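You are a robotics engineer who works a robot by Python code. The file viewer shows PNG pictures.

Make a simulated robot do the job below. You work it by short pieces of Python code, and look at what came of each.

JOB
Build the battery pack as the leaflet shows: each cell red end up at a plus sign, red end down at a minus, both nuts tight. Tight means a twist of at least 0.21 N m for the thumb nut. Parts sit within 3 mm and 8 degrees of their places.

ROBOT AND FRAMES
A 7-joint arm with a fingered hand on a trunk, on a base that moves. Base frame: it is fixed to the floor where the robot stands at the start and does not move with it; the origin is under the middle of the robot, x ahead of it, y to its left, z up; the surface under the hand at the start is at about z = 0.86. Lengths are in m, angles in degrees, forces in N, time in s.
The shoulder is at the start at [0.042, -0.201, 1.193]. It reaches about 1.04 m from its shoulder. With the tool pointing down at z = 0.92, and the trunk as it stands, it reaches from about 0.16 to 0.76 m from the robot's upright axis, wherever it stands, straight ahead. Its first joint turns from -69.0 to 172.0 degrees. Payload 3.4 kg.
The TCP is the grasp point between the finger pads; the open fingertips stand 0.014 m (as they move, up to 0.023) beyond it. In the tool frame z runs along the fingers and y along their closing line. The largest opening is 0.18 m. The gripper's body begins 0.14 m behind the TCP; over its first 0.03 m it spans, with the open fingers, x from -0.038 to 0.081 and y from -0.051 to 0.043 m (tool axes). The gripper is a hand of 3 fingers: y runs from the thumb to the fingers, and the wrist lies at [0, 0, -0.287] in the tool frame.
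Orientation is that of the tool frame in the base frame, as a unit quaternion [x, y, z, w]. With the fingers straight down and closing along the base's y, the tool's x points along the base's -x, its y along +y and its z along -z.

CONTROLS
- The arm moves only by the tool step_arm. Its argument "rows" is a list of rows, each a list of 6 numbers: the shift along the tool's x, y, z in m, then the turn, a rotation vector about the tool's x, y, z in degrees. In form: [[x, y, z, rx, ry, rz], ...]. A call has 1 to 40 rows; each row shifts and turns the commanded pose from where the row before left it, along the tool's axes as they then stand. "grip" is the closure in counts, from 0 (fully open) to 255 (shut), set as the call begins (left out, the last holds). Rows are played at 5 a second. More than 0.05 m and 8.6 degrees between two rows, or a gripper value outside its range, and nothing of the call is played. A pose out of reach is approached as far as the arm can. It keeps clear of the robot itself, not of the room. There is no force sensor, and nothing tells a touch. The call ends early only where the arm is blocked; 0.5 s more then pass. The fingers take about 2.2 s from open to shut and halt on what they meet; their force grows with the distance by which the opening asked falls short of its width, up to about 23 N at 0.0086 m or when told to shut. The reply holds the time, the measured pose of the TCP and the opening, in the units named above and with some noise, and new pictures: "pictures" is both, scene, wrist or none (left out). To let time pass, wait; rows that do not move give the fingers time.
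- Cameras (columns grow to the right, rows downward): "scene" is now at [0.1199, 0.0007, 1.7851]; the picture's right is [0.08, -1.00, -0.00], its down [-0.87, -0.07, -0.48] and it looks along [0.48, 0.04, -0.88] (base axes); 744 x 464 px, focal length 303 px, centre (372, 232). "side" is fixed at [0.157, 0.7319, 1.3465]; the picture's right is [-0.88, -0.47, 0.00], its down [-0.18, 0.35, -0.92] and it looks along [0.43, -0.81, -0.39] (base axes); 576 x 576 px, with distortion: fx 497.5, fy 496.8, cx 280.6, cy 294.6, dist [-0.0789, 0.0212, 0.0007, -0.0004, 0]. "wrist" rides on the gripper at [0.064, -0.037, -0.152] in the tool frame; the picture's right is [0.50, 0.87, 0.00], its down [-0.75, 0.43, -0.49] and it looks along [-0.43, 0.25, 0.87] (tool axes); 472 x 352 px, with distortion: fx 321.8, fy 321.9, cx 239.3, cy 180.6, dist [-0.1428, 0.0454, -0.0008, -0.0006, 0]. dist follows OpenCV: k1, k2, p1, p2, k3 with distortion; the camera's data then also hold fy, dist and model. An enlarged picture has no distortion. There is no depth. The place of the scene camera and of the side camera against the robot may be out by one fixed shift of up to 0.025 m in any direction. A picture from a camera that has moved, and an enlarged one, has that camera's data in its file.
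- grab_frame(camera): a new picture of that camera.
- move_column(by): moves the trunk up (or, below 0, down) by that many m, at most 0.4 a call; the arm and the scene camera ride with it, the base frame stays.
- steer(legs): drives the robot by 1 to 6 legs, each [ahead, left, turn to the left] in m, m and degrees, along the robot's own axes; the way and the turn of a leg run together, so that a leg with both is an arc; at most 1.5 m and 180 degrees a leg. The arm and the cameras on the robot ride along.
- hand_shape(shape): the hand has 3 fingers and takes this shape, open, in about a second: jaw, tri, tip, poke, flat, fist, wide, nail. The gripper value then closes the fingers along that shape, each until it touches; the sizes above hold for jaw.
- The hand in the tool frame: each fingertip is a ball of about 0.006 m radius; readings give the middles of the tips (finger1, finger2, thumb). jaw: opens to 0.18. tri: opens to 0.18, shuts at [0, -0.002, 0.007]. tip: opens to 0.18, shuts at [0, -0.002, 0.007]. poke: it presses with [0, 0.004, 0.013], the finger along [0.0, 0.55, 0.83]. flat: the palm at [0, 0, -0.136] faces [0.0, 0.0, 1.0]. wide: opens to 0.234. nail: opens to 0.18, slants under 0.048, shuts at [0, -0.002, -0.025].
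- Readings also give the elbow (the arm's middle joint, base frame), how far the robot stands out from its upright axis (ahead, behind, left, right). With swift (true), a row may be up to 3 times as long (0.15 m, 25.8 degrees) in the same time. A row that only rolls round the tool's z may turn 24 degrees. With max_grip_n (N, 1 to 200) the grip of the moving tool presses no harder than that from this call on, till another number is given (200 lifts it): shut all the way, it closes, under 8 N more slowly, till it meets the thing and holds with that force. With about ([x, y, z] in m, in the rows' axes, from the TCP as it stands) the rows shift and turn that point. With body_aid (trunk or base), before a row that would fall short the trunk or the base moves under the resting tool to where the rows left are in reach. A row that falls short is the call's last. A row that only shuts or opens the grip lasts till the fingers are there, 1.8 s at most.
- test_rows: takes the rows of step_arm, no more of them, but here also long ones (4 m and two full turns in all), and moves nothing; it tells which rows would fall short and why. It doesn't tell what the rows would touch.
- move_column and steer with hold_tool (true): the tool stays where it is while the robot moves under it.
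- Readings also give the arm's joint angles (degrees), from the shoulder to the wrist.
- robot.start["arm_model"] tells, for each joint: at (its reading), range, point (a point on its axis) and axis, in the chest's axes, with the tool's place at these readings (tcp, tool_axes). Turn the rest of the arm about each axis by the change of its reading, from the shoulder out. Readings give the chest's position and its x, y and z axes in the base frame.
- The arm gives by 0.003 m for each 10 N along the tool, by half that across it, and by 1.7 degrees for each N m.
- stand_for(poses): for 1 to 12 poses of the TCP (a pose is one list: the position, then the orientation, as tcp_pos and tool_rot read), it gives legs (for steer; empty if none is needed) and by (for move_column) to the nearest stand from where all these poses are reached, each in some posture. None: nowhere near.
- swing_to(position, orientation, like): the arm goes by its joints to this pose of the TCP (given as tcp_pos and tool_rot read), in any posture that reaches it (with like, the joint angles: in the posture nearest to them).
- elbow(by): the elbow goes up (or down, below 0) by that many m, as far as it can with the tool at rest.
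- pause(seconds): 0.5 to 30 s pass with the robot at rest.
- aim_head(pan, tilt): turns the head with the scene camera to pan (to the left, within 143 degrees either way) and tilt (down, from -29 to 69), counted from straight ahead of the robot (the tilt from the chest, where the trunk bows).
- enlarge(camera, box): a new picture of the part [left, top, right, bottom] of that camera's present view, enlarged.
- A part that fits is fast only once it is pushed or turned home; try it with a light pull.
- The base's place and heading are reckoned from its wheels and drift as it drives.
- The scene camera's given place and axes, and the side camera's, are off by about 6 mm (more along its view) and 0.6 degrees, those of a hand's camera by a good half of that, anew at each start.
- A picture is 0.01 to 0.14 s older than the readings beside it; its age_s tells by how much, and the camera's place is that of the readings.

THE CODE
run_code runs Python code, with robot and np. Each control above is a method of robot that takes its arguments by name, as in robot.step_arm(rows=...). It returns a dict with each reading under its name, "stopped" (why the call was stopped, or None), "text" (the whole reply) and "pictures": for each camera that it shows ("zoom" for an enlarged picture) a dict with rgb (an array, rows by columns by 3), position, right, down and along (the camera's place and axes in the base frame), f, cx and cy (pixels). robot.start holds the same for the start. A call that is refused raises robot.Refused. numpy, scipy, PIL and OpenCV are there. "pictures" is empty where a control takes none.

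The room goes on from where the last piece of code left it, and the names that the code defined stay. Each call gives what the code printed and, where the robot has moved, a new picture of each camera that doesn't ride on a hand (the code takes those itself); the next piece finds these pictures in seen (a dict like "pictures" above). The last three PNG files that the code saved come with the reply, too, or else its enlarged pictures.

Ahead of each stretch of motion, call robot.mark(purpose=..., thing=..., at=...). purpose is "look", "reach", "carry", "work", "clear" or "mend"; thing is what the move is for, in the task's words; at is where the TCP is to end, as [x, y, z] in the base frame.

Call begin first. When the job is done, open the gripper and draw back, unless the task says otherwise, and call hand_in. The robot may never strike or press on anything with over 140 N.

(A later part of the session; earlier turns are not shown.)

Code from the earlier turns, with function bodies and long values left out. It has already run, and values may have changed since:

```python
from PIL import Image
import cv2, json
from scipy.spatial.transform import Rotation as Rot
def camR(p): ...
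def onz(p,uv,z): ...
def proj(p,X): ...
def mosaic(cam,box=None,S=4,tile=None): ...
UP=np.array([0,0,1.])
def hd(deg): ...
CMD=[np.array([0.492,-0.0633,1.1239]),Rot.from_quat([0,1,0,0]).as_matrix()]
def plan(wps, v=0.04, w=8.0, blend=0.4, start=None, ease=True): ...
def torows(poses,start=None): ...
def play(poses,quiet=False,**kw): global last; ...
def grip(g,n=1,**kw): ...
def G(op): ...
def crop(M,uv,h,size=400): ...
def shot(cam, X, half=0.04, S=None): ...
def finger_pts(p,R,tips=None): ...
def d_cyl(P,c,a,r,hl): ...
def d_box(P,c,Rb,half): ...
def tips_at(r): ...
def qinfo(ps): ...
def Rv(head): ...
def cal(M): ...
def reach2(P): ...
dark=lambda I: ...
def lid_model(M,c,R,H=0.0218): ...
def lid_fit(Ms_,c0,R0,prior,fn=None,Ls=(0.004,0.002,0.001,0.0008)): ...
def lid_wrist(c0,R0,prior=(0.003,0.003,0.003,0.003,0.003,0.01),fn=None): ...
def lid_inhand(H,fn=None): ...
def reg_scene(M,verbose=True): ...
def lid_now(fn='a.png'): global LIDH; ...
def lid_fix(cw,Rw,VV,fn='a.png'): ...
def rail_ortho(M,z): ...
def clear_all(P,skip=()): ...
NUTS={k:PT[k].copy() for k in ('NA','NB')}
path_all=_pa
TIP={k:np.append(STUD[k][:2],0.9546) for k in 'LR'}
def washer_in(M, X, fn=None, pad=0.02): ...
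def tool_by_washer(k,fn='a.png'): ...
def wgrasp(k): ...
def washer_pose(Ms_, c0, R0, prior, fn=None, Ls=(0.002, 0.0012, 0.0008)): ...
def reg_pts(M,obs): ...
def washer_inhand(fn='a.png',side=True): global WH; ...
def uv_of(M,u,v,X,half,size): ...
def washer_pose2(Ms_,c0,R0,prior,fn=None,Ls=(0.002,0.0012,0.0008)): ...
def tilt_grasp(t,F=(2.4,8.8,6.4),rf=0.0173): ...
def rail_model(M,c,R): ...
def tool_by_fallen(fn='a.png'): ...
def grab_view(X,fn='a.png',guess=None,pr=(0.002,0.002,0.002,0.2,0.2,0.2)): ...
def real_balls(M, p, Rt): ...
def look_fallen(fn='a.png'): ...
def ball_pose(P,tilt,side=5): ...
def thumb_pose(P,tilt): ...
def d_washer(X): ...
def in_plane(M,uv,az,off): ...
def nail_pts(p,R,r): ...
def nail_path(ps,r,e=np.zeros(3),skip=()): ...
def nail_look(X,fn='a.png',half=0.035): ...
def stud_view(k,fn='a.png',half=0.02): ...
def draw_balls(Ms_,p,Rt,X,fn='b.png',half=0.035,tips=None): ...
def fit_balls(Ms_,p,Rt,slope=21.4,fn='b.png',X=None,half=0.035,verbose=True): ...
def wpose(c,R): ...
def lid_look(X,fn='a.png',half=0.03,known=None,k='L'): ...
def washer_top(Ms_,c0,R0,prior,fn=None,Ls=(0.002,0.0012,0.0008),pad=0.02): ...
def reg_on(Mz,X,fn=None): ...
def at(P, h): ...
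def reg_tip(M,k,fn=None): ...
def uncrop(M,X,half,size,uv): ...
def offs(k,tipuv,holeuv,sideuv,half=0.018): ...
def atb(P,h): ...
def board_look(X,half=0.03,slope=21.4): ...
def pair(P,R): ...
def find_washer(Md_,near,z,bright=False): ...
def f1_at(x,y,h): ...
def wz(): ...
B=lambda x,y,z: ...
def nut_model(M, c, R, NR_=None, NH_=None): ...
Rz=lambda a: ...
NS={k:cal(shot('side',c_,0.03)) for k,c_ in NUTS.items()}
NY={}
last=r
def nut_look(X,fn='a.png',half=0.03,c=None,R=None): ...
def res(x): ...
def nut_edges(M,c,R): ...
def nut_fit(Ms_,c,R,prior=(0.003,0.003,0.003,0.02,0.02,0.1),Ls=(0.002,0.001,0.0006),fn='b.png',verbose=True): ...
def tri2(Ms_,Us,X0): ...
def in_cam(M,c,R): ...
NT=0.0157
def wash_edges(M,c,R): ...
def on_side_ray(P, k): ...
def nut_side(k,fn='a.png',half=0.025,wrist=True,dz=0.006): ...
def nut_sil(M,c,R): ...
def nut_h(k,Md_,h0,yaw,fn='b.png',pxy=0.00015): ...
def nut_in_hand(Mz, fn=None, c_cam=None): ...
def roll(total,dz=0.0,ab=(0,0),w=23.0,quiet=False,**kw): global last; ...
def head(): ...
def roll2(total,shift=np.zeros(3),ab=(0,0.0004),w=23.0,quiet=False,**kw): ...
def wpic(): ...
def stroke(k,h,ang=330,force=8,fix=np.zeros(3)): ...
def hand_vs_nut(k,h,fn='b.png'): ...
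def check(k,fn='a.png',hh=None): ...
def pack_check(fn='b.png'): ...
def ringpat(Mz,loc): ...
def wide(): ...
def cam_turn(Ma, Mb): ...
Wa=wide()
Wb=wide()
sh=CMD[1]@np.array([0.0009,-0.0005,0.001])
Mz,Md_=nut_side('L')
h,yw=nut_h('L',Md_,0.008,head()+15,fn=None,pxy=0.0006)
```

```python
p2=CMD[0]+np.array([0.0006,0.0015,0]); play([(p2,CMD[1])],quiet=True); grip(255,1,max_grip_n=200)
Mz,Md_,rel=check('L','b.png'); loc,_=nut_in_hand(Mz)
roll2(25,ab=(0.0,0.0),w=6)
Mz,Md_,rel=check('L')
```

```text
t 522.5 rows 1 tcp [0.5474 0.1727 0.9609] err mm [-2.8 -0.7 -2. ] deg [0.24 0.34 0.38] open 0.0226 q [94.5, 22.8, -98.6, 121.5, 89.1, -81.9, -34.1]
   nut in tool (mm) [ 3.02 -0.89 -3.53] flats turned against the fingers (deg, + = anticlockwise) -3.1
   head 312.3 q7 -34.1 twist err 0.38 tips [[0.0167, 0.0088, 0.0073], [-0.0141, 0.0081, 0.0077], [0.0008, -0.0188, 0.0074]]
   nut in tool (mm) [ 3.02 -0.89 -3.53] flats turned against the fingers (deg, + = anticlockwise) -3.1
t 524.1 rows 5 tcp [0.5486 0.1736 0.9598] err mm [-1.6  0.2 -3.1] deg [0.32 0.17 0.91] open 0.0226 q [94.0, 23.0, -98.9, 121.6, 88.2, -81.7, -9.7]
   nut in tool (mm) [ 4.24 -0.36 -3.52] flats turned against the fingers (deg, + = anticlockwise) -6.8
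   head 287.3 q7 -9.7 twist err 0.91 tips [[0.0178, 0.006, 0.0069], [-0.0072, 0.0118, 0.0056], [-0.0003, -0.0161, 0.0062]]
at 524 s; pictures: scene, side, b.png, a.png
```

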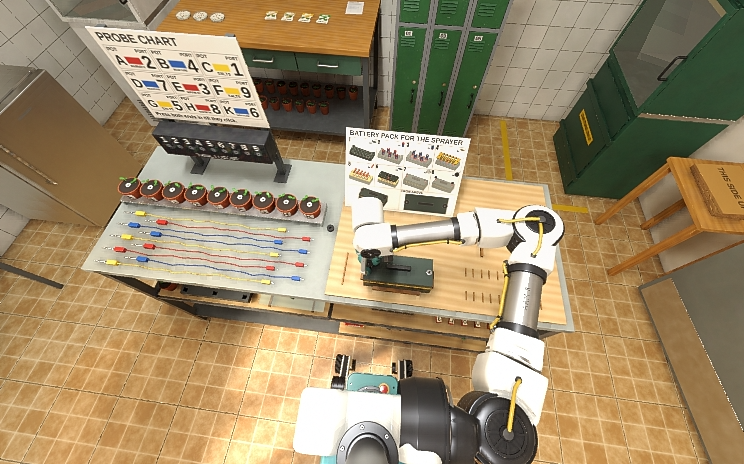

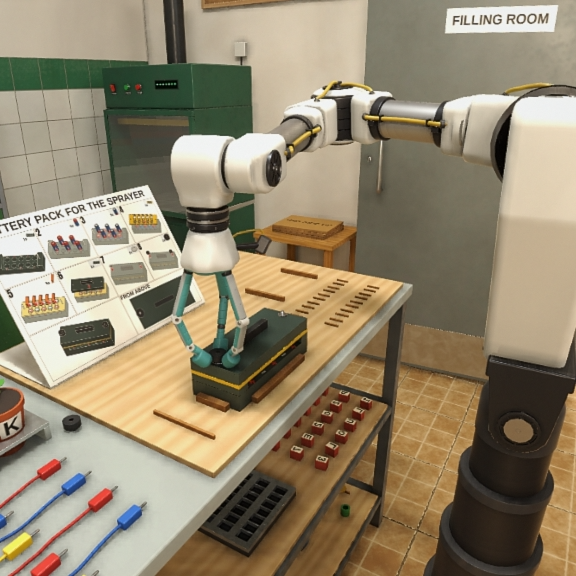

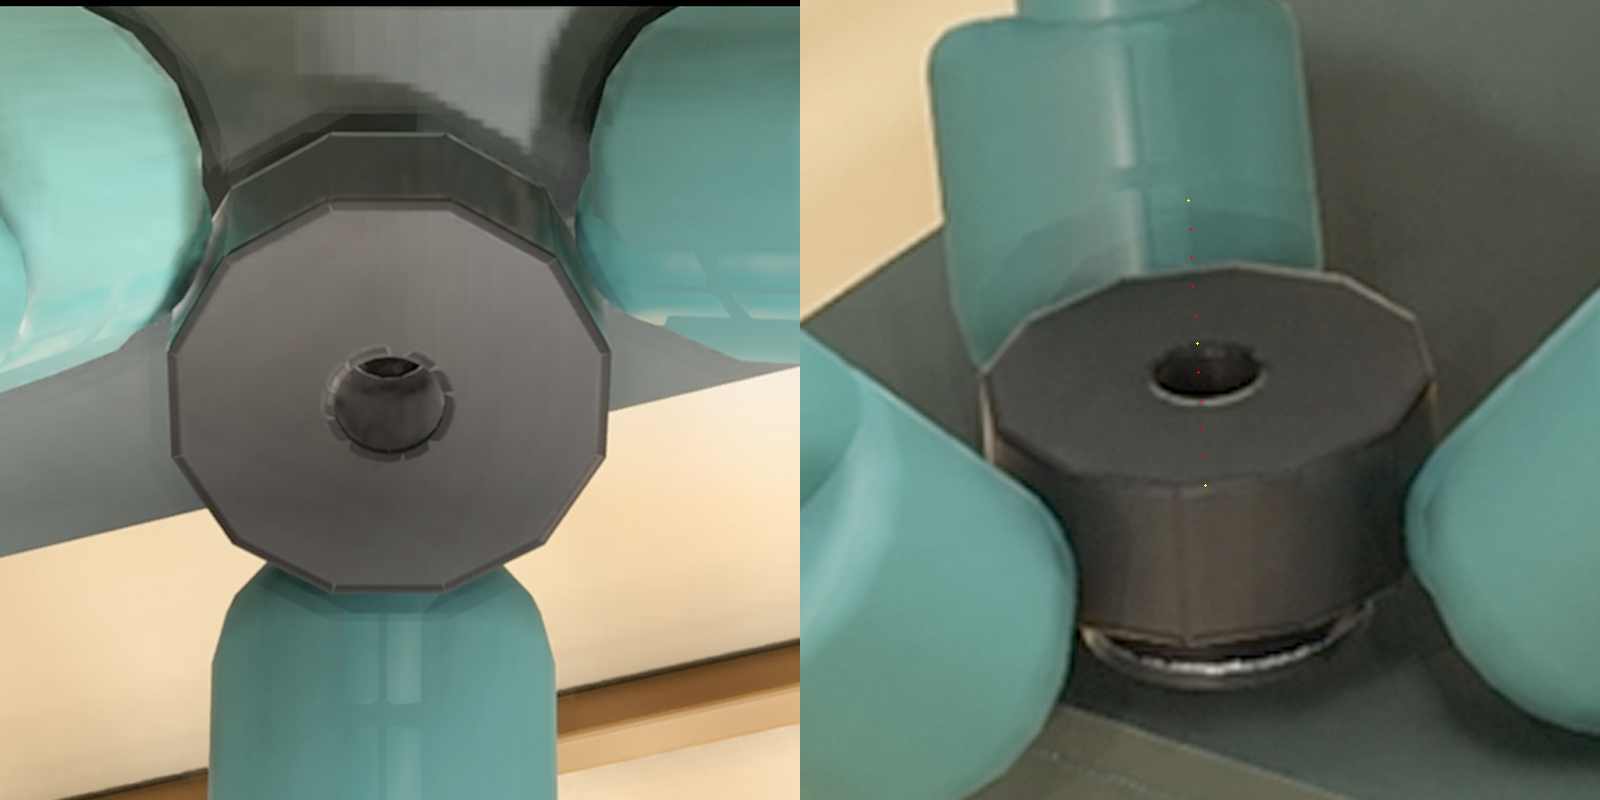

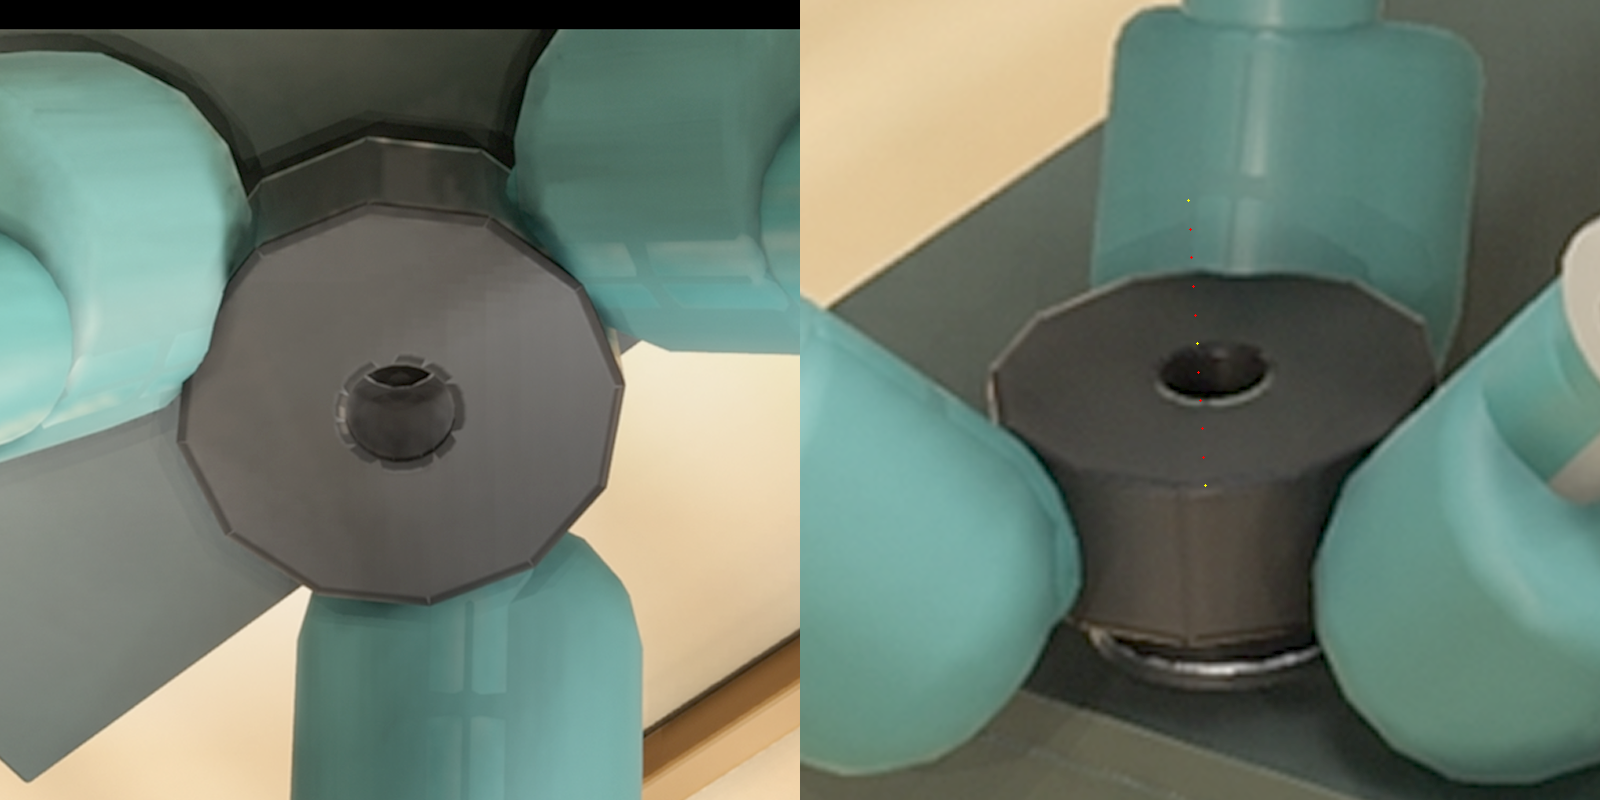

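```python
roll2(15,ab=(0.002,0.0),w=5)
Mz,Md_,rel=check('L'); print('nut yaw mod 30',(head()+15+rel)%30)
```

```text
t 525.3 rows 3 tcp [0.5497 0.1729 0.9622] err mm [-0.6 -0.  -0.7] deg [0.23 0.12 0.92] open 0.0227 q [93.6, 22.9, -98.5, 121.5, 88.0, -82.2, 5.1]
   nut in tool (mm) [ 4.15 -0.53 -3.51] flats turned against the fingers (deg, + = anticlockwise) -7.5
   head 272.3 q7 5.1 twist err 0.92 tips [[0.0171, 0.0081, 0.0078], [-0.0089, 0.0107, 0.0058], [-0.0003, -0.0161, 0.0062]]
nut yaw mod 30 9.75453331703585
at 525 s; pictures: scene, side, a.png
```

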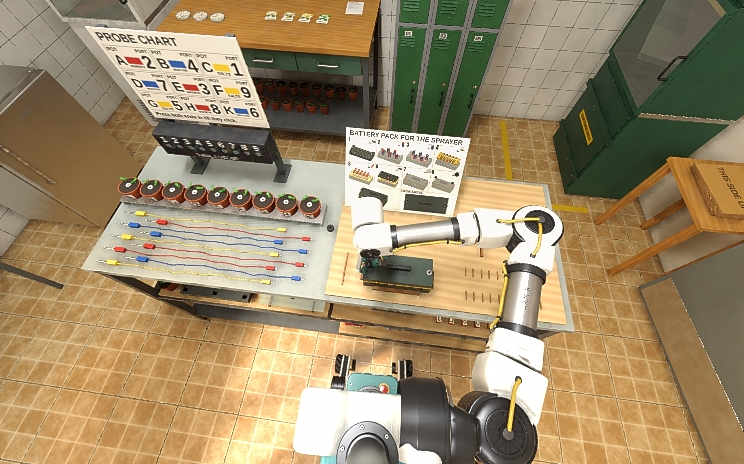

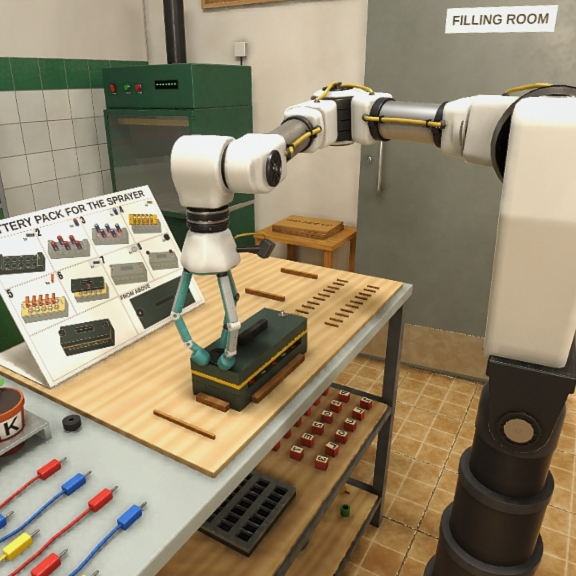

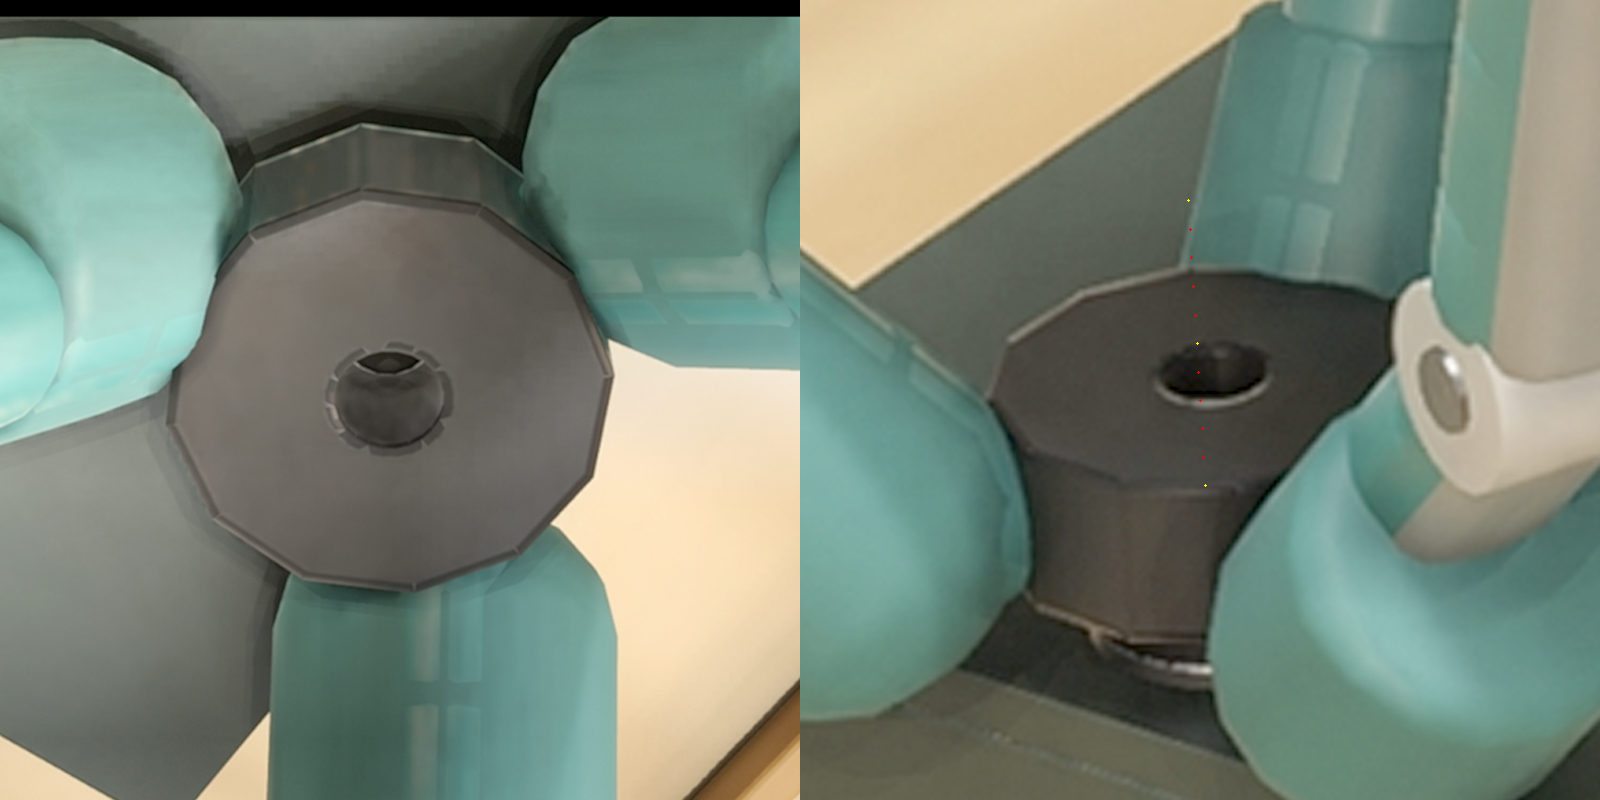

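```python
roll2(20,ab=(0.002,0.0),w=5)
Mz,Md_,rel=check('L'); print('nut yaw mod 30',(head()+15+rel)%30)
```

```text
t 526.7 rows 4 tcp [0.5496 0.1724 0.9621] err mm [-0.6  0.2 -0.8] deg [0.47 0.04 1.5 ] open 0.0233 q [94.6, 23.1, -98.6, 121.8, 88.8, -81.9, 24.8]
   nut in tool (mm) [ 3.62 -0.87 -3.5 ] flats turned against the fingers (deg, + = anticlockwise) -7.7
   head 252.3 q7 24.8 twist err 1.5 tips [[0.0144, 0.0115, 0.0069], [-0.0105, 0.011, 0.0056], [-0.0003, -0.0161, 0.0062]]
nut yaw mod 30 19.592192067396752
at 527 s; pictures: scene, side, a.png
```

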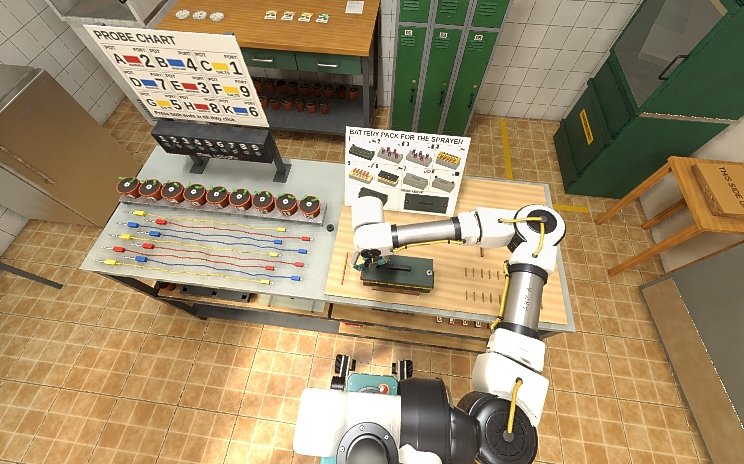

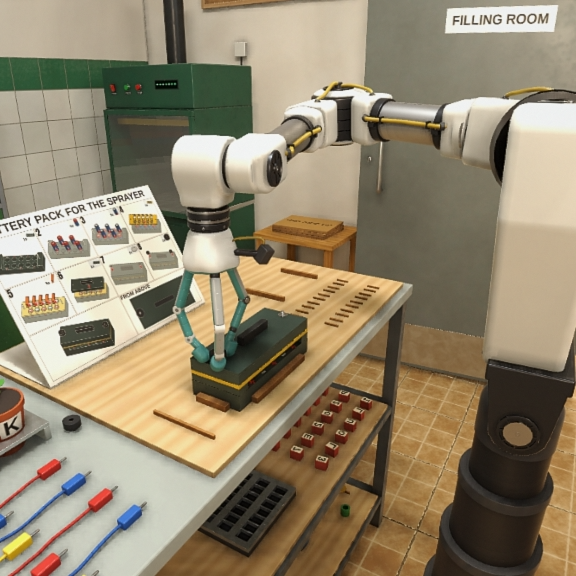

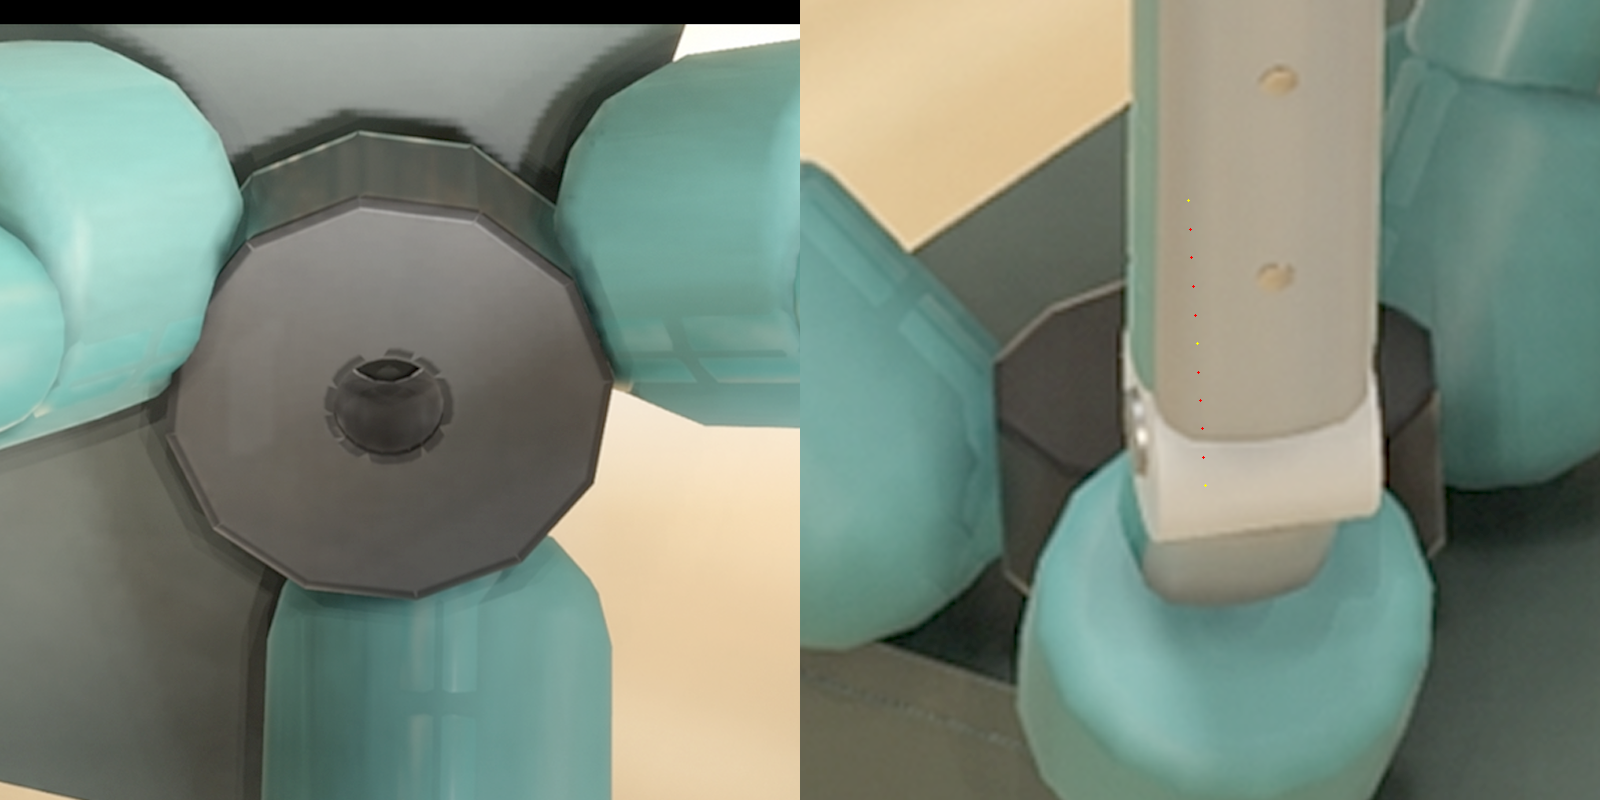

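```python
Wa=wide(); qa=last['joint angles']
robot.mark(purpose='clear',thing='thumb nut',at=(CMD[0]+[0,0,0.04]).tolist())
grip(G(0.046),1)
Wb=wide(); Mz,Md_,rel=check('L'); print(cam_turn(Wa,Wb),'nut yaw mod 30',(head()+15+rel)%30)
```

```text
t 528.0 rows 1 tcp [0.5465 0.171  0.9623] err mm [-3.7 -1.2 -0.6] deg [0.51 0.27 0.22] open 0.0481 q [94.6, 23.2, -98.6, 122.0, 88.9, -81.9, 26.0]
   nut in tool (mm) [ 2.37 -0.07 -3.51] flats turned against the fingers (deg, + = anticlockwise) -5.2
   head 252.3 q7 26.0 twist err 0.22 tips [[0.0249, 0.0151, 0.0074], [-0.0265, 0.0142, 0.0073], [0.0001, -0.0297, 0.007]]
(np.float64(-1.1700508664045894), array([-1.5327, -0.5175]), 18, 85) nut yaw mod 30 22.11090640683392
at 528 s; pictures: scene, side, a.png
```

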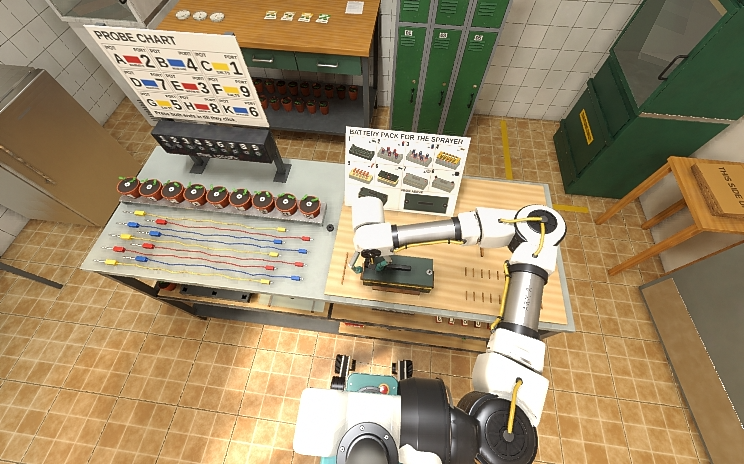

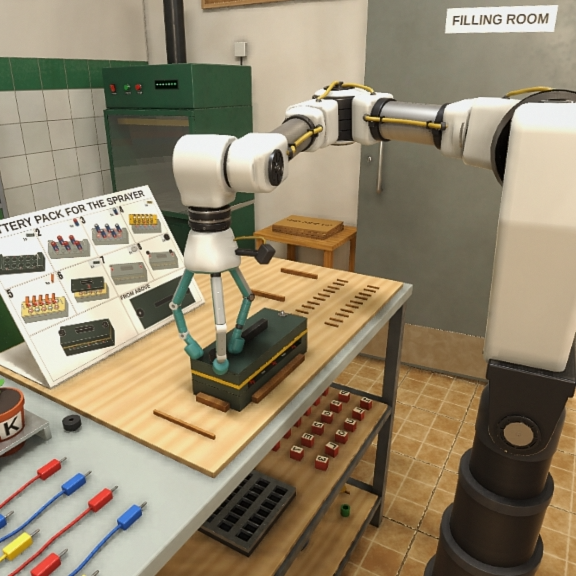

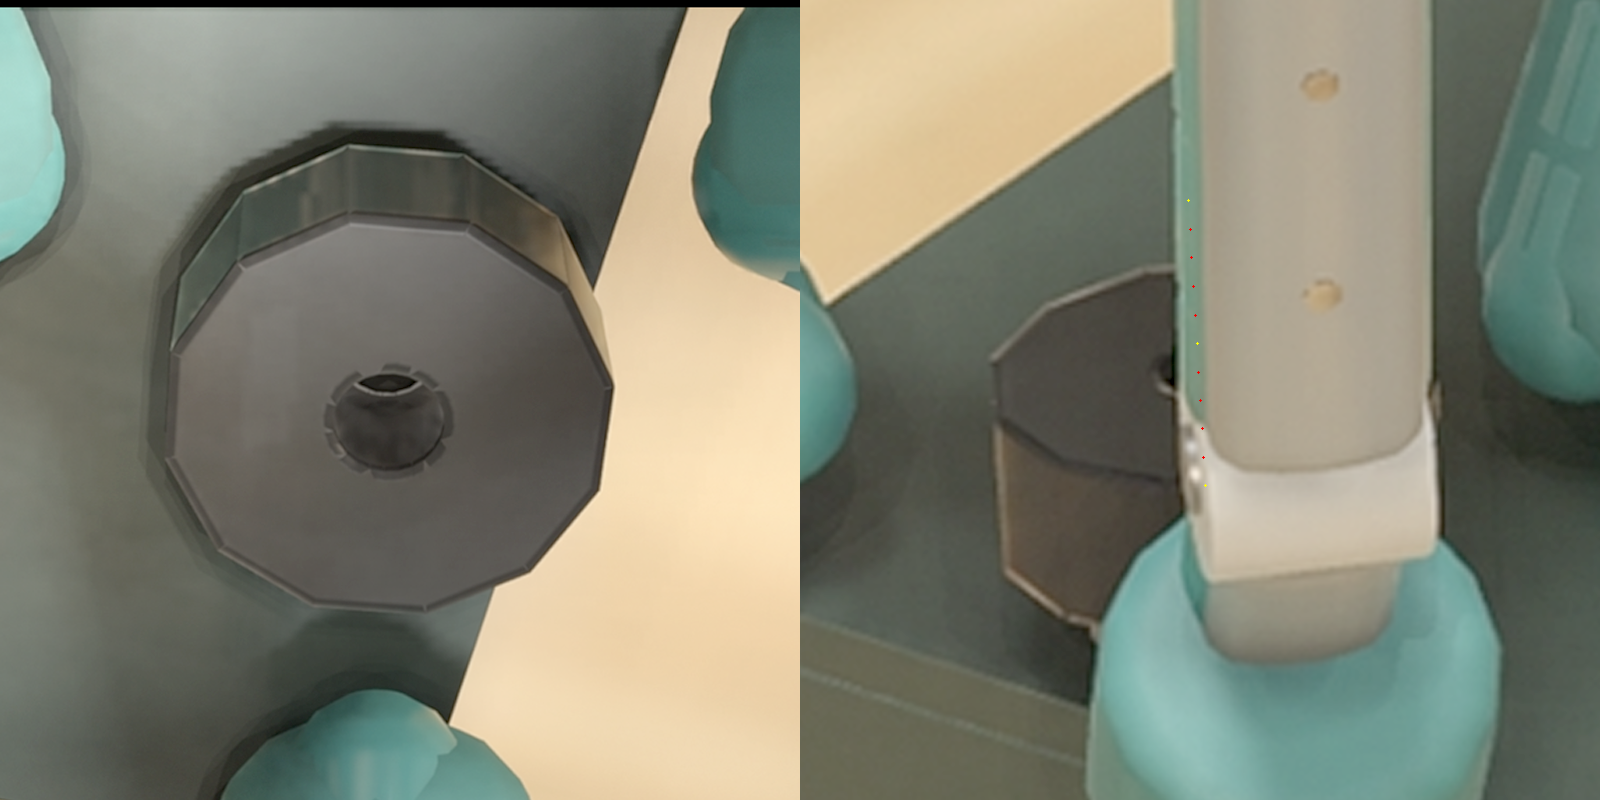

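```python
cB=NUTS['NB'].copy()
# the side ray gave NA's top 1 mm lower and farther; take the same height over the table
o=NS['NB']['position']; cB=o+(cB-o)*((0.861+NT-o[2])/(cB[2]-o[2])); print(cB)
Ms=cal(shot('scene',cB,0.16)); Md=cal(shot('side',cB,0.16)); ims=[]
for M in (Ms,Md):
    im,A,_=crop(M,proj(M,cB)[0],0.15*M['f']/np.linalg.norm(cB-M['position']),800)
    for rr,dz,col in ((0.036,-0.005,(255,0,0)),(0.06,0.025,(255,255,0))):
        for q in proj(M,cB+np.array([hd(a)*rr+[0,0,dz] for a in range(0,360,6)])): u=A@np.append(q,1); cv2.circle(im,(int(round(u[0])),int(round(u[1]))),1,col,-1)
    for a in (55,175,295):
        for P in finger_pts(cB,Rv(55),tips_at(0.029))[::3]: u=A@np.append(proj(M,P[:3])[0],1); cv2.circle(im,(int(round(u[0])),int(round(u[1]))),2,(0,0,255),-1)
    ims.append(im)
Image.fromarray(np.hstack(ims)).save('a.png')
```

```text
[0.7198 0.3311 0.8767]
at 528 s; pictures: a.png
```

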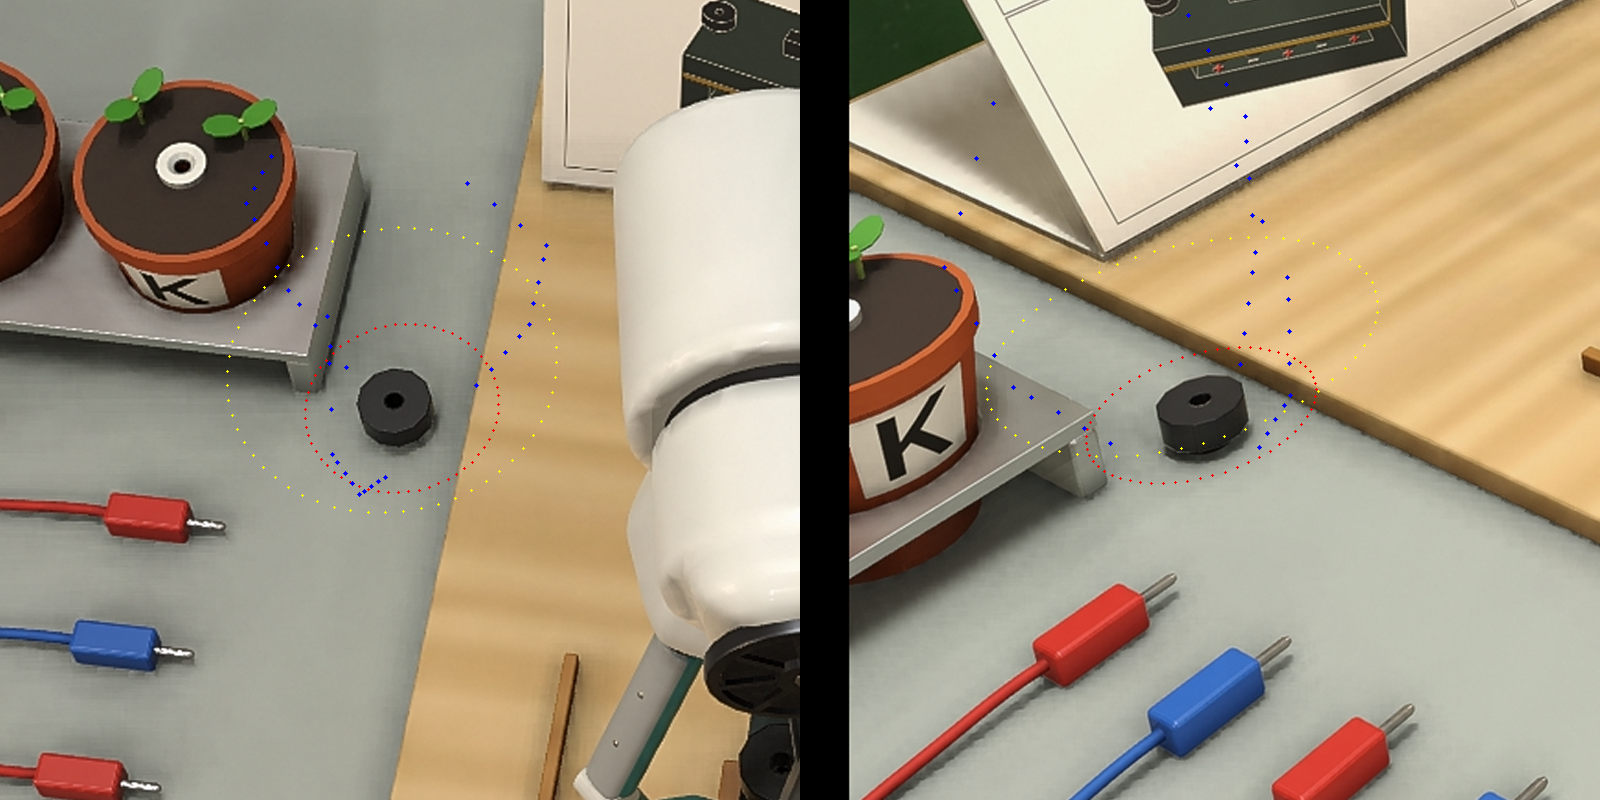

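```python
us=lambda u:uncrop(Ms,cB,0.15,800,u); ud=lambda u:uncrop(Md,cB,0.15,800,u)
Ms2=dict(Ms); Ms2['position']=Ms['position']+(cB-onz(Ms,us((394,400)),cB[2]))
TC=tri2([Ms2,Md],[us((308,355)),ud((293,412))],cB); print('tray corner',TC,TC-cB)
T2=onz(Ms2,us((358,150)),TC[2]); T3=onz(Ms2,us((0,325)),TC[2]); print(T2,T3)
PK=tri2([Ms2,Md],[us((182,165)),ud((50,313))],cB); print('pot',PK,PK-cB,np.linalg.norm((onz(Ms2,us((296,175)),PK[2])-PK)))
E1,E2=onz(Md,ud((50,152)),0.8733),onz(Md,ud((798,519)),0.8733); print('board edge',E1,E2,onz(Ms2,us((397,790)),0.8733),onz(Ms2,us((530,130)),0.8733))
en=np.cross(UP,(E1-E2)/np.linalg.norm(E1-E2)); print('edge normal',en,'nut from edge',(cB-E1)@en)
ex_=(T2-TC)/np.linalg.norm(T2-TC); ey_=np.cross(UP,ex_); RT=np.stack([ex_,ey_,UP],1)
def clearB(p,R,r):
    P=finger_pts(p,R,tips_at(r)); P2=np.vstack([P,np.append(p+R@[0.07,-0.04,-0.16],0.03),np.append(p+R@[0,0,-0.2],0.06)])
    return dict(tray=d_box(P2,TC+RT@[0.05,0.2,-0.02],RT,np.array([0.05,0.2,0.02])),pot=d_cyl(P2,PK-[0,0,0.03],UP,0.044,0.045),
                board=d_box(P2,E1-en*0.2+[0,0,-0.02],np.stack([np.cross(en,UP),en,UP],1),np.array([0.5,0.2,0.02])),leaf=clear_all(P2,('nutNB',)).get('leaflet',1))
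for hh in (355,25,55,85):
    for r_ in (0.029,0.025,0.02):
        print(hh,r_,{k:round(v*1000,1) for k,v in clearB(cB+[0,0,0.0005],Rv(hh),r_).items()})
```

```text
tray corner [0.729  0.3628 0.8902] [0.0092 0.0317 0.0135]
[0.8207 0.3577 0.8902] [0.7333 0.4789 0.8902]
pot [0.7719 0.4062 0.9428] [0.052  0.0751 0.0661] 0.04004589116062609
board edge [0.98   0.2822 0.8733] [0.5647 0.3119 0.8733] [0.5669 0.3087 0.8733] [0.8462 0.2958 0.8733]
edge normal [ 0.0714  0.9974 -0.    ] nut from edge 0.030225179855142347
355 0.029 {'tray': np.float64(15.9), 'pot': np.float64(27.4), 'board': np.float64(-3.2), 'leaf': np.float64(91.2)}
355 0.025 {'tray': np.float64(15.5), 'pot': np.float64(27.3), 'board': np.float64(-0.7), 'leaf': np.float64(91.7)}
355 0.02 {'tray': np.float64(15.5), 'pot': np.float64(27.2), 'board': np.float64(2.4), 'leaf': np.float64(94.3)}
25 0.029 {'tray': np.float64(4.4), 'pot': np.float64(-3.7), 'board': np.float64(-6.5), 'leaf': np.float64(73.0)}
25 0.025 {'tray': np.float64(5.7), 'pot': np.float64(-3.5), 'board': np.float64(-3.6), 'leaf': np.float64(73.0)}
25 0.02 {'tray': np.float64(7.2), 'pot': np.float64(-3.1), 'board': np.float64(-0.3), 'leaf': np.float64(73.0)}
55 0.029 {'tray': np.float64(-9.4), 'pot': np.float64(-21.2), 'board': np.float64(-3.5), 'leaf': np.float64(65.7)}
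55 0.025 {'tray': np.float64(-6.8), 'pot': np.float64(-20.1), 'board': np.float64(-1.1), 'leaf': np.float64(67.3)}
55 0.02 {'tray': np.float64(-5.4), 'pot': np.float64(-20.1), 'board': np.float64(2.1), 'leaf': np.float64(70.0)}
85 0.029 {'tray': np.float64(-0.2), 'pot': np.float64(-4.4), 'board': np.float64(6.9), 'leaf': np.float64(51.7)}
85 0.025 {'tray': np.float64(-0.1), 'pot': np.float64(-4.1), 'board': np.float64(8.7), 'leaf': np.float64(53.6)}
85 0.02 {'tray': np.float64(0.0), 'pot': np.float64(-3.7), 'board': np.float64(10.8), 'leaf': np.float64(56.0)}
at 528 s; pictures: none, as the robot has not moved
```

```python
for hh in range(331,356,3):
    print(hh,[{k:round(float(v)*1000,1) for k,v in clearB(cB+[0,0,dz],Rv(hh),r_).items() if k!='leaf'} for r_,dz in ((0.024,0.001),(0.02,0.001))])
hB=343; RB=Rv(hB); hov=cB+[0,0,0.022]
ps=plan([(CMD[0]+[0,0,0.04],CMD[1],0.015),(np.array([0.63,0.24,1.02]),Rv(300)),(hov+[-0.012,-0.012,0.075],RB),(hov,RB,0.014)],v=0.035,blend=0.45)
NUTS['NL']=TIP['L']+[0,0,0.008]
print(qinfo(ps),path_all(ps,0.028)); cl=[clearB(p,R,0.029) for p,R in ps[8:]]; print({k:round(min(c[k] for c in cl)*1000,1) for k in cl[0]})
print(robot.test_rows(rows=torows(ps))['text'][:200])
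```

```text
331 [{'tray': 3.6, 'pot': 2.2, 'board': 7.5}, {'tray': 3.6, 'pot': 2.4, 'board': 9.5}]
334 [{'tray': 5.2, 'pot': 5.4, 'board': 6.4}, {'tray': 5.2, 'pot': 5.5, 'board': 8.4}]
337 [{'tray': 6.8, 'pot': 8.6, 'board': 5.3}, {'tray': 6.8, 'pot': 8.7, 'board': 7.4}]
340 [{'tray': 8.4, 'pot': 11.8, 'board': 4.3}, {'tray': 8.4, 'pot': 11.9, 'board': 6.5}]
343 [{'tray': 9.9, 'pot': 15.1, 'board': 3.3}, {'tray': 9.9, 'pot': 15.1, 'board': 5.6}]
346 [{'tray': 11.4, 'pot': 18.2, 'board': 2.5}, {'tray': 11.4, 'pot': 18.2, 'board': 4.8}]
349 [{'tray': 12.8, 'pot': 21.3, 'board': 1.7}, {'tray': 12.8, 'pot': 21.3, 'board': 4.0}]
352 [{'tray': 14.2, 'pot': 24.4, 'board': 1.0}, {'tray': 14.2, 'pot': 24.4, 'board': 3.3}]
355 [{'tray': 15.5, 'pot': 27.4, 'board': 0.2}, {'tray': 15.5, 'pot': 27.3, 'board': 2.8}]
{'rows': 19, 'elbow': np.float64(121.0), 'q6': np.float64(-87.0), 'q7': np.float64(-94.0), 'ikerr': np.float64(0.0)} {'pack': 7.8, 'handle': 19.0, 'stud': 18.8, 'board': 12.2, 'nutNB': 11.9, 'nutNL': 7.4}
{'tray': np.float64(10.0), 'pot': np.float64(16.1), 'board': np.float64(14.3), 'leaf': np.float64(79.0)}
every row is in reach
fingertips at the last pose, as now bent (base frame): [[0.694, 0.312, 0.89], [0.709, 0.361, 0.89], [0.744, 0.323, 0.89]]
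at 528 s; pictures: scene, side
```

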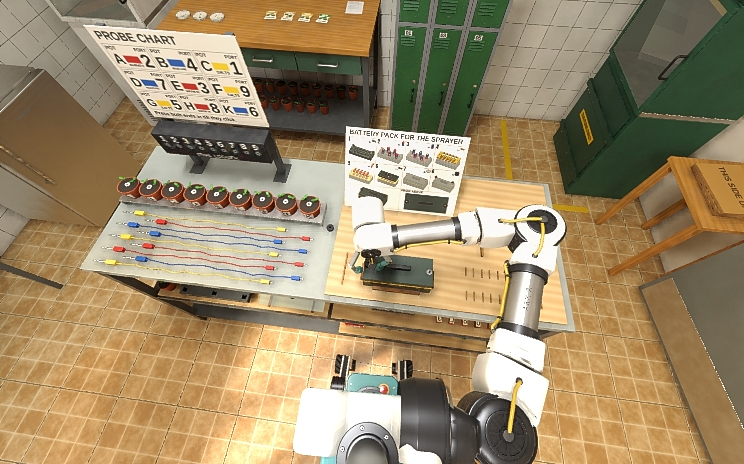

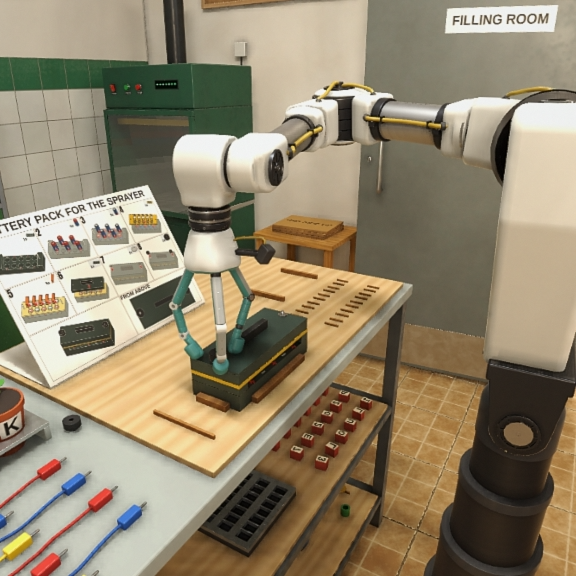

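```python
hB=345; RB=Rv(hB); hov=cB+[-0.0005,-0.0005,0.022]
ps=plan([(CMD[0]+[0,0,0.04],CMD[1],0.015),(np.array([0.63,0.24,1.02]),Rv(300)),(hov+[-0.012,-0.012,0.075],RB),(hov,RB,0.014)],v=0.035,blend=0.45)
robot.mark(purpose='reach',thing='thumb nut',at=hov.tolist())
play(ps)
Mz=cal(mosaic('wrist',[130,70,350,290],4)); Md_=cal(shot('side',cB,0.06))
c,R=nut_fit([Mz,Md_],cB,Rz(NY['NB'][2]),prior=(0.003,0.003,0.002,0.005,0.005,0.05),Ls=(0.003,0.002,0.001,0.0006),fn='c.png'); print(c,(c-cB)*1000,Rot.from_matrix(R).as_euler('xyz',degrees=True))
Bb=fit_balls([Mz,Md_],CMD[0],CMD[1],slope=48,X=cB+[0,0,0.01],half=0.055); print('balls - nut',(Bb.mean(0)-c)*1000,'- CMD',(Bb.mean(0)-CMD[0])*1000)
```

```text
t 532.5 rows 20 tcp [0.716  0.3316 0.8989] err mm [-3.3  1.   0.2] deg [0.55 0.42 0.3 ] open 0.0475 q [85.1, -10.3, -97.2, 59.6, 88.4, -81.4, -95.0]
   sil ['wrist', 'side'] [49, 41] med 0.24 sd [0.07 0.07 0.09] [0.26 0.27 1.45]
[0.7189 0.3313 0.8777] [-0.9401  0.1946  1.0083] [ 0.099  -0.0671 70.0711]
   balls n [[27, 20], [26, 12], [27, 12]] common shift [ 0.3 -0.5  2. ] each [[0.7, -0.2, 2.0], [-0.0, -0.7, 2.0], [0.1, -0.6, 1.9]]
balls - nut [ 0.9399 -0.7343 15.7141] - CMD [ 0.4998 -0.0397 -5.2776]
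at 532 s; pictures: scene, side, c.png, b.png
```

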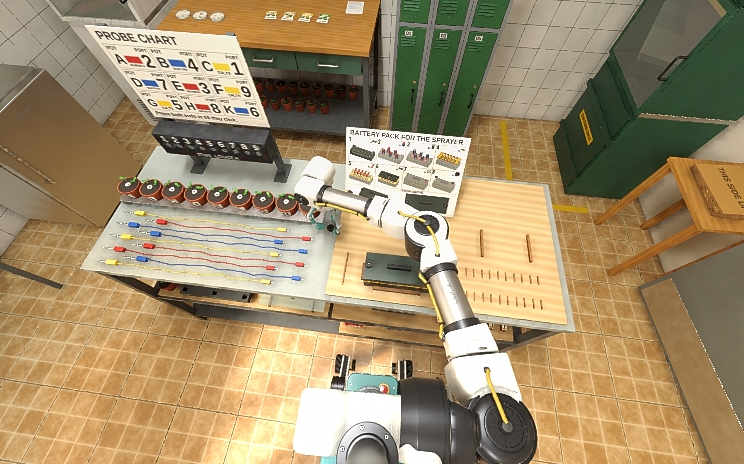

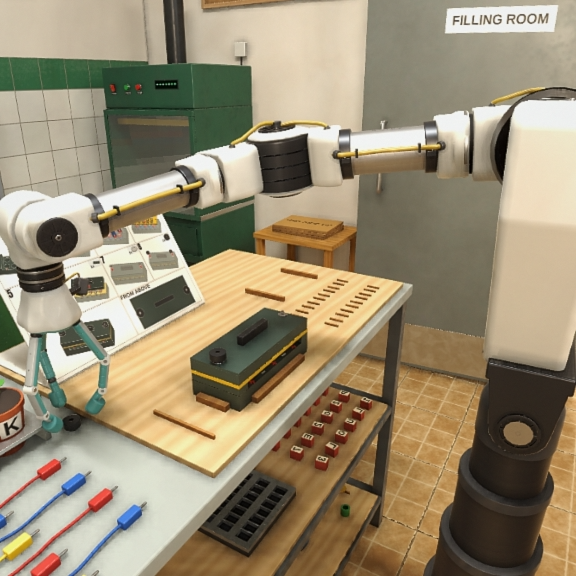

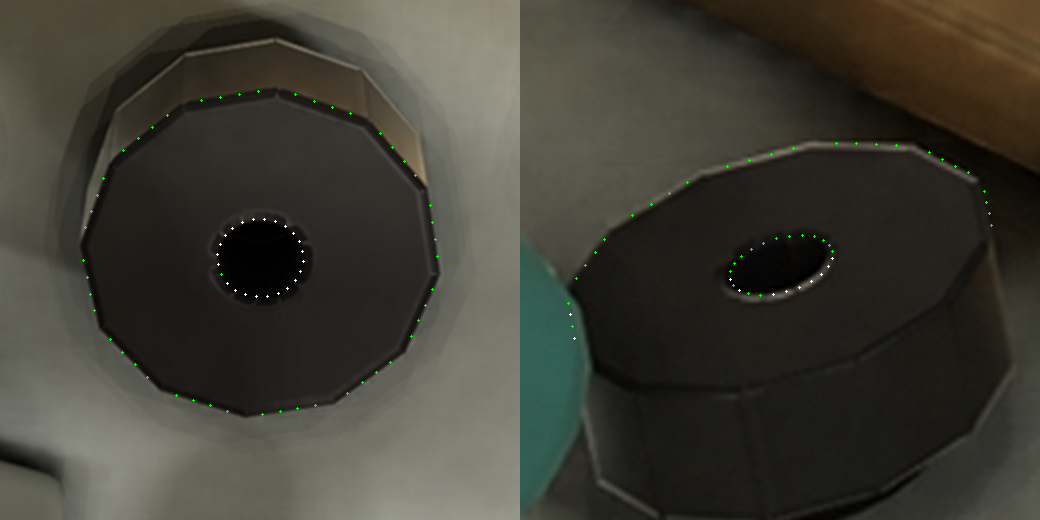

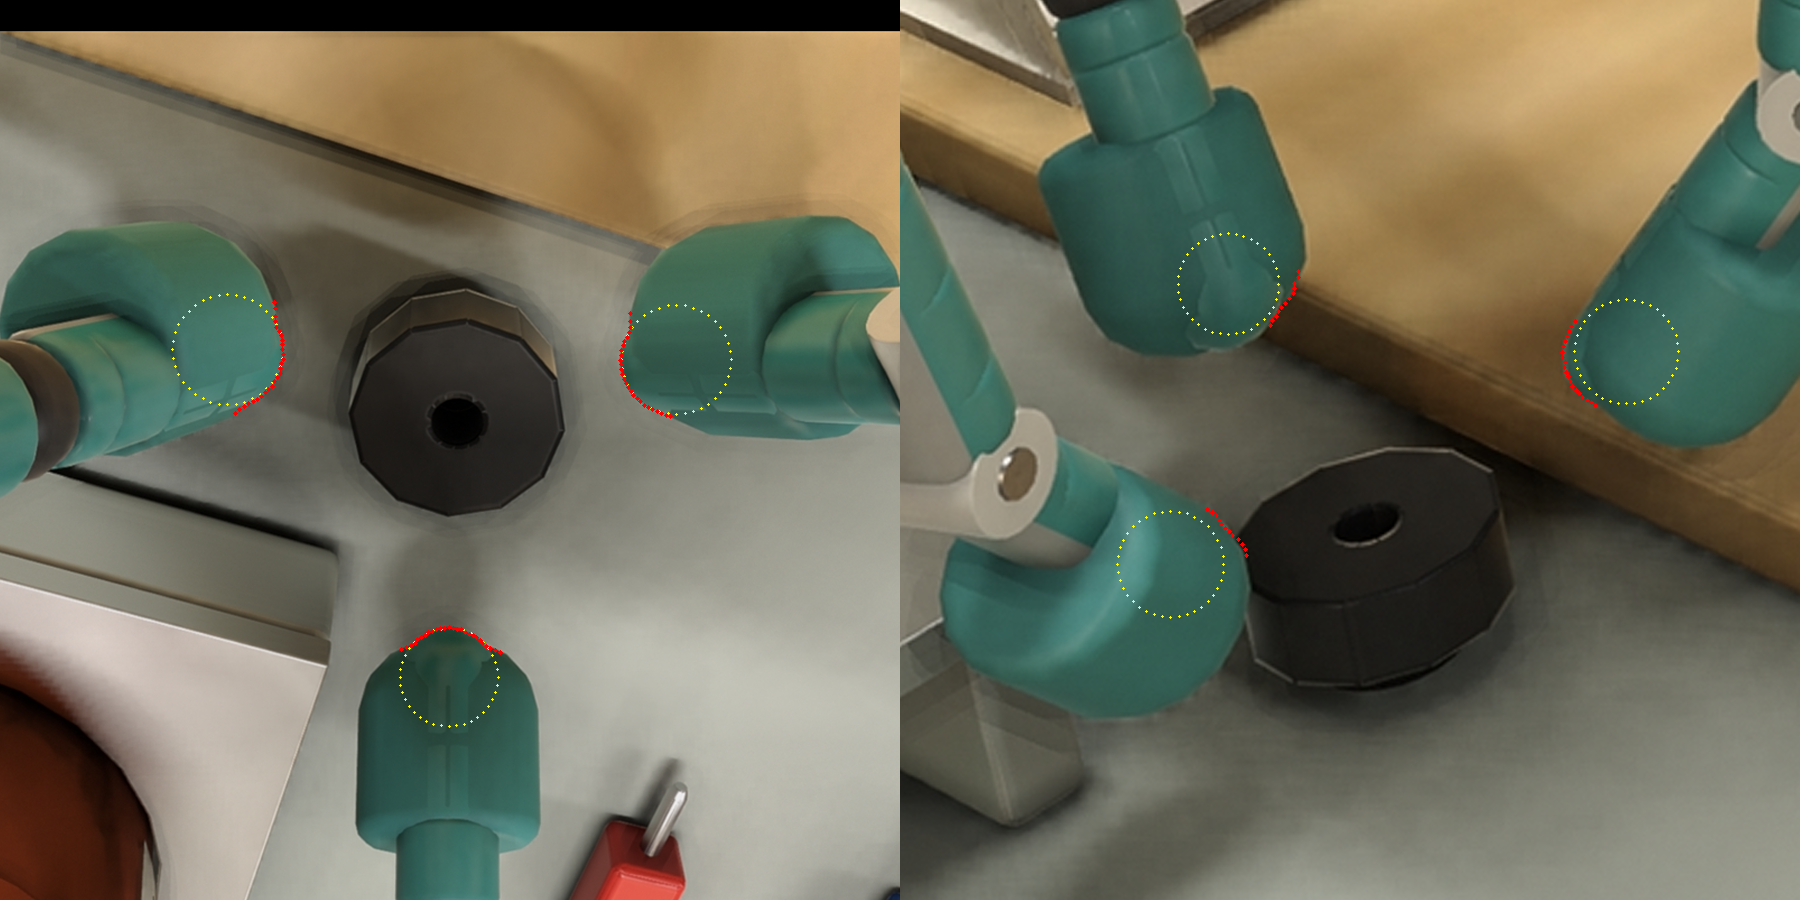

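```python
cB=c.copy(); NUTS['NB']=cB.copy(); hB=348; RB=Rv(hB)
pg=CMD[0]+np.array([-0.0007,0.0011,-0.0198])
print({k:round(float(v)*1000,1) for k,v in clearB(pg+[0.0005,0,0.001],RB,0.0235).items()})
robot.mark(purpose='reach',thing='thumb nut',at=pg.tolist())
play(plan([(pg+[0,0,0.012],RB),(pg,RB)],v=0.005),grip=G(0.035))
Mz=cal(mosaic('wrist',[150,95,330,275],4)); Md_=cal(shot('side',cB,0.05))
loc,rel=nut_in_hand(Mz); o,Rc=Mz['tool_in_cam']; p=Mz['position']+camR(Mz)@o; Rt=camR(Mz)@Rc
Y=onz(Mz,proj(Mz,p+Rt@loc)[0],cB[2]); M2=dict(Mz); M2['position']=Mz['position']+(cB-Y)
Bb=fit_balls([M2,Md_],CMD[0],CMD[1],slope=48,X=cB,half=0.04); print('balls - nut',(Bb.mean(0)-cB)*1000,(Bb[:,2]-cB[2])*1000,'- CMD',(Bb.mean(0)-CMD[0])*1000,last['fingertips'])
```

```text
{'tray': 12.8, 'pot': 20.8, 'board': 3.8, 'leaf': 100.4}
t 533.9 rows 5 tcp [0.7157 0.3318 0.8775] err mm [-2.9  0.1 -1.4] deg [0.19 0.31 0.07] open 0.034 q [83.2, -10.9, -98.2, 58.5, 87.0, -80.2, -97.9]
   nut in tool (mm) [ 2.21 -1.16 -3.53] flats turned against the fingers (deg, + = anticlockwise) 6.8
   balls n [[26, 20], [22, 14], [25, 0]] common shift [-0.7  1.  -0.5] each [[-0.3, 0.9, -0.8], [-1.0, 1.1, -0.3], [-1.0, 1.2, -0.4]]
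balls - nut [-0.9701  0.8494 -6.4445] [-6.2193 -6.033  -7.0812] - CMD [-0.7102  0.444  -7.6362] [[0.0206, 0.0119, 0.0066], [-0.0192, 0.0122, 0.0069], [0.0005, -0.0244, 0.0079]]
at 534 s; pictures: scene, side, b.png
```

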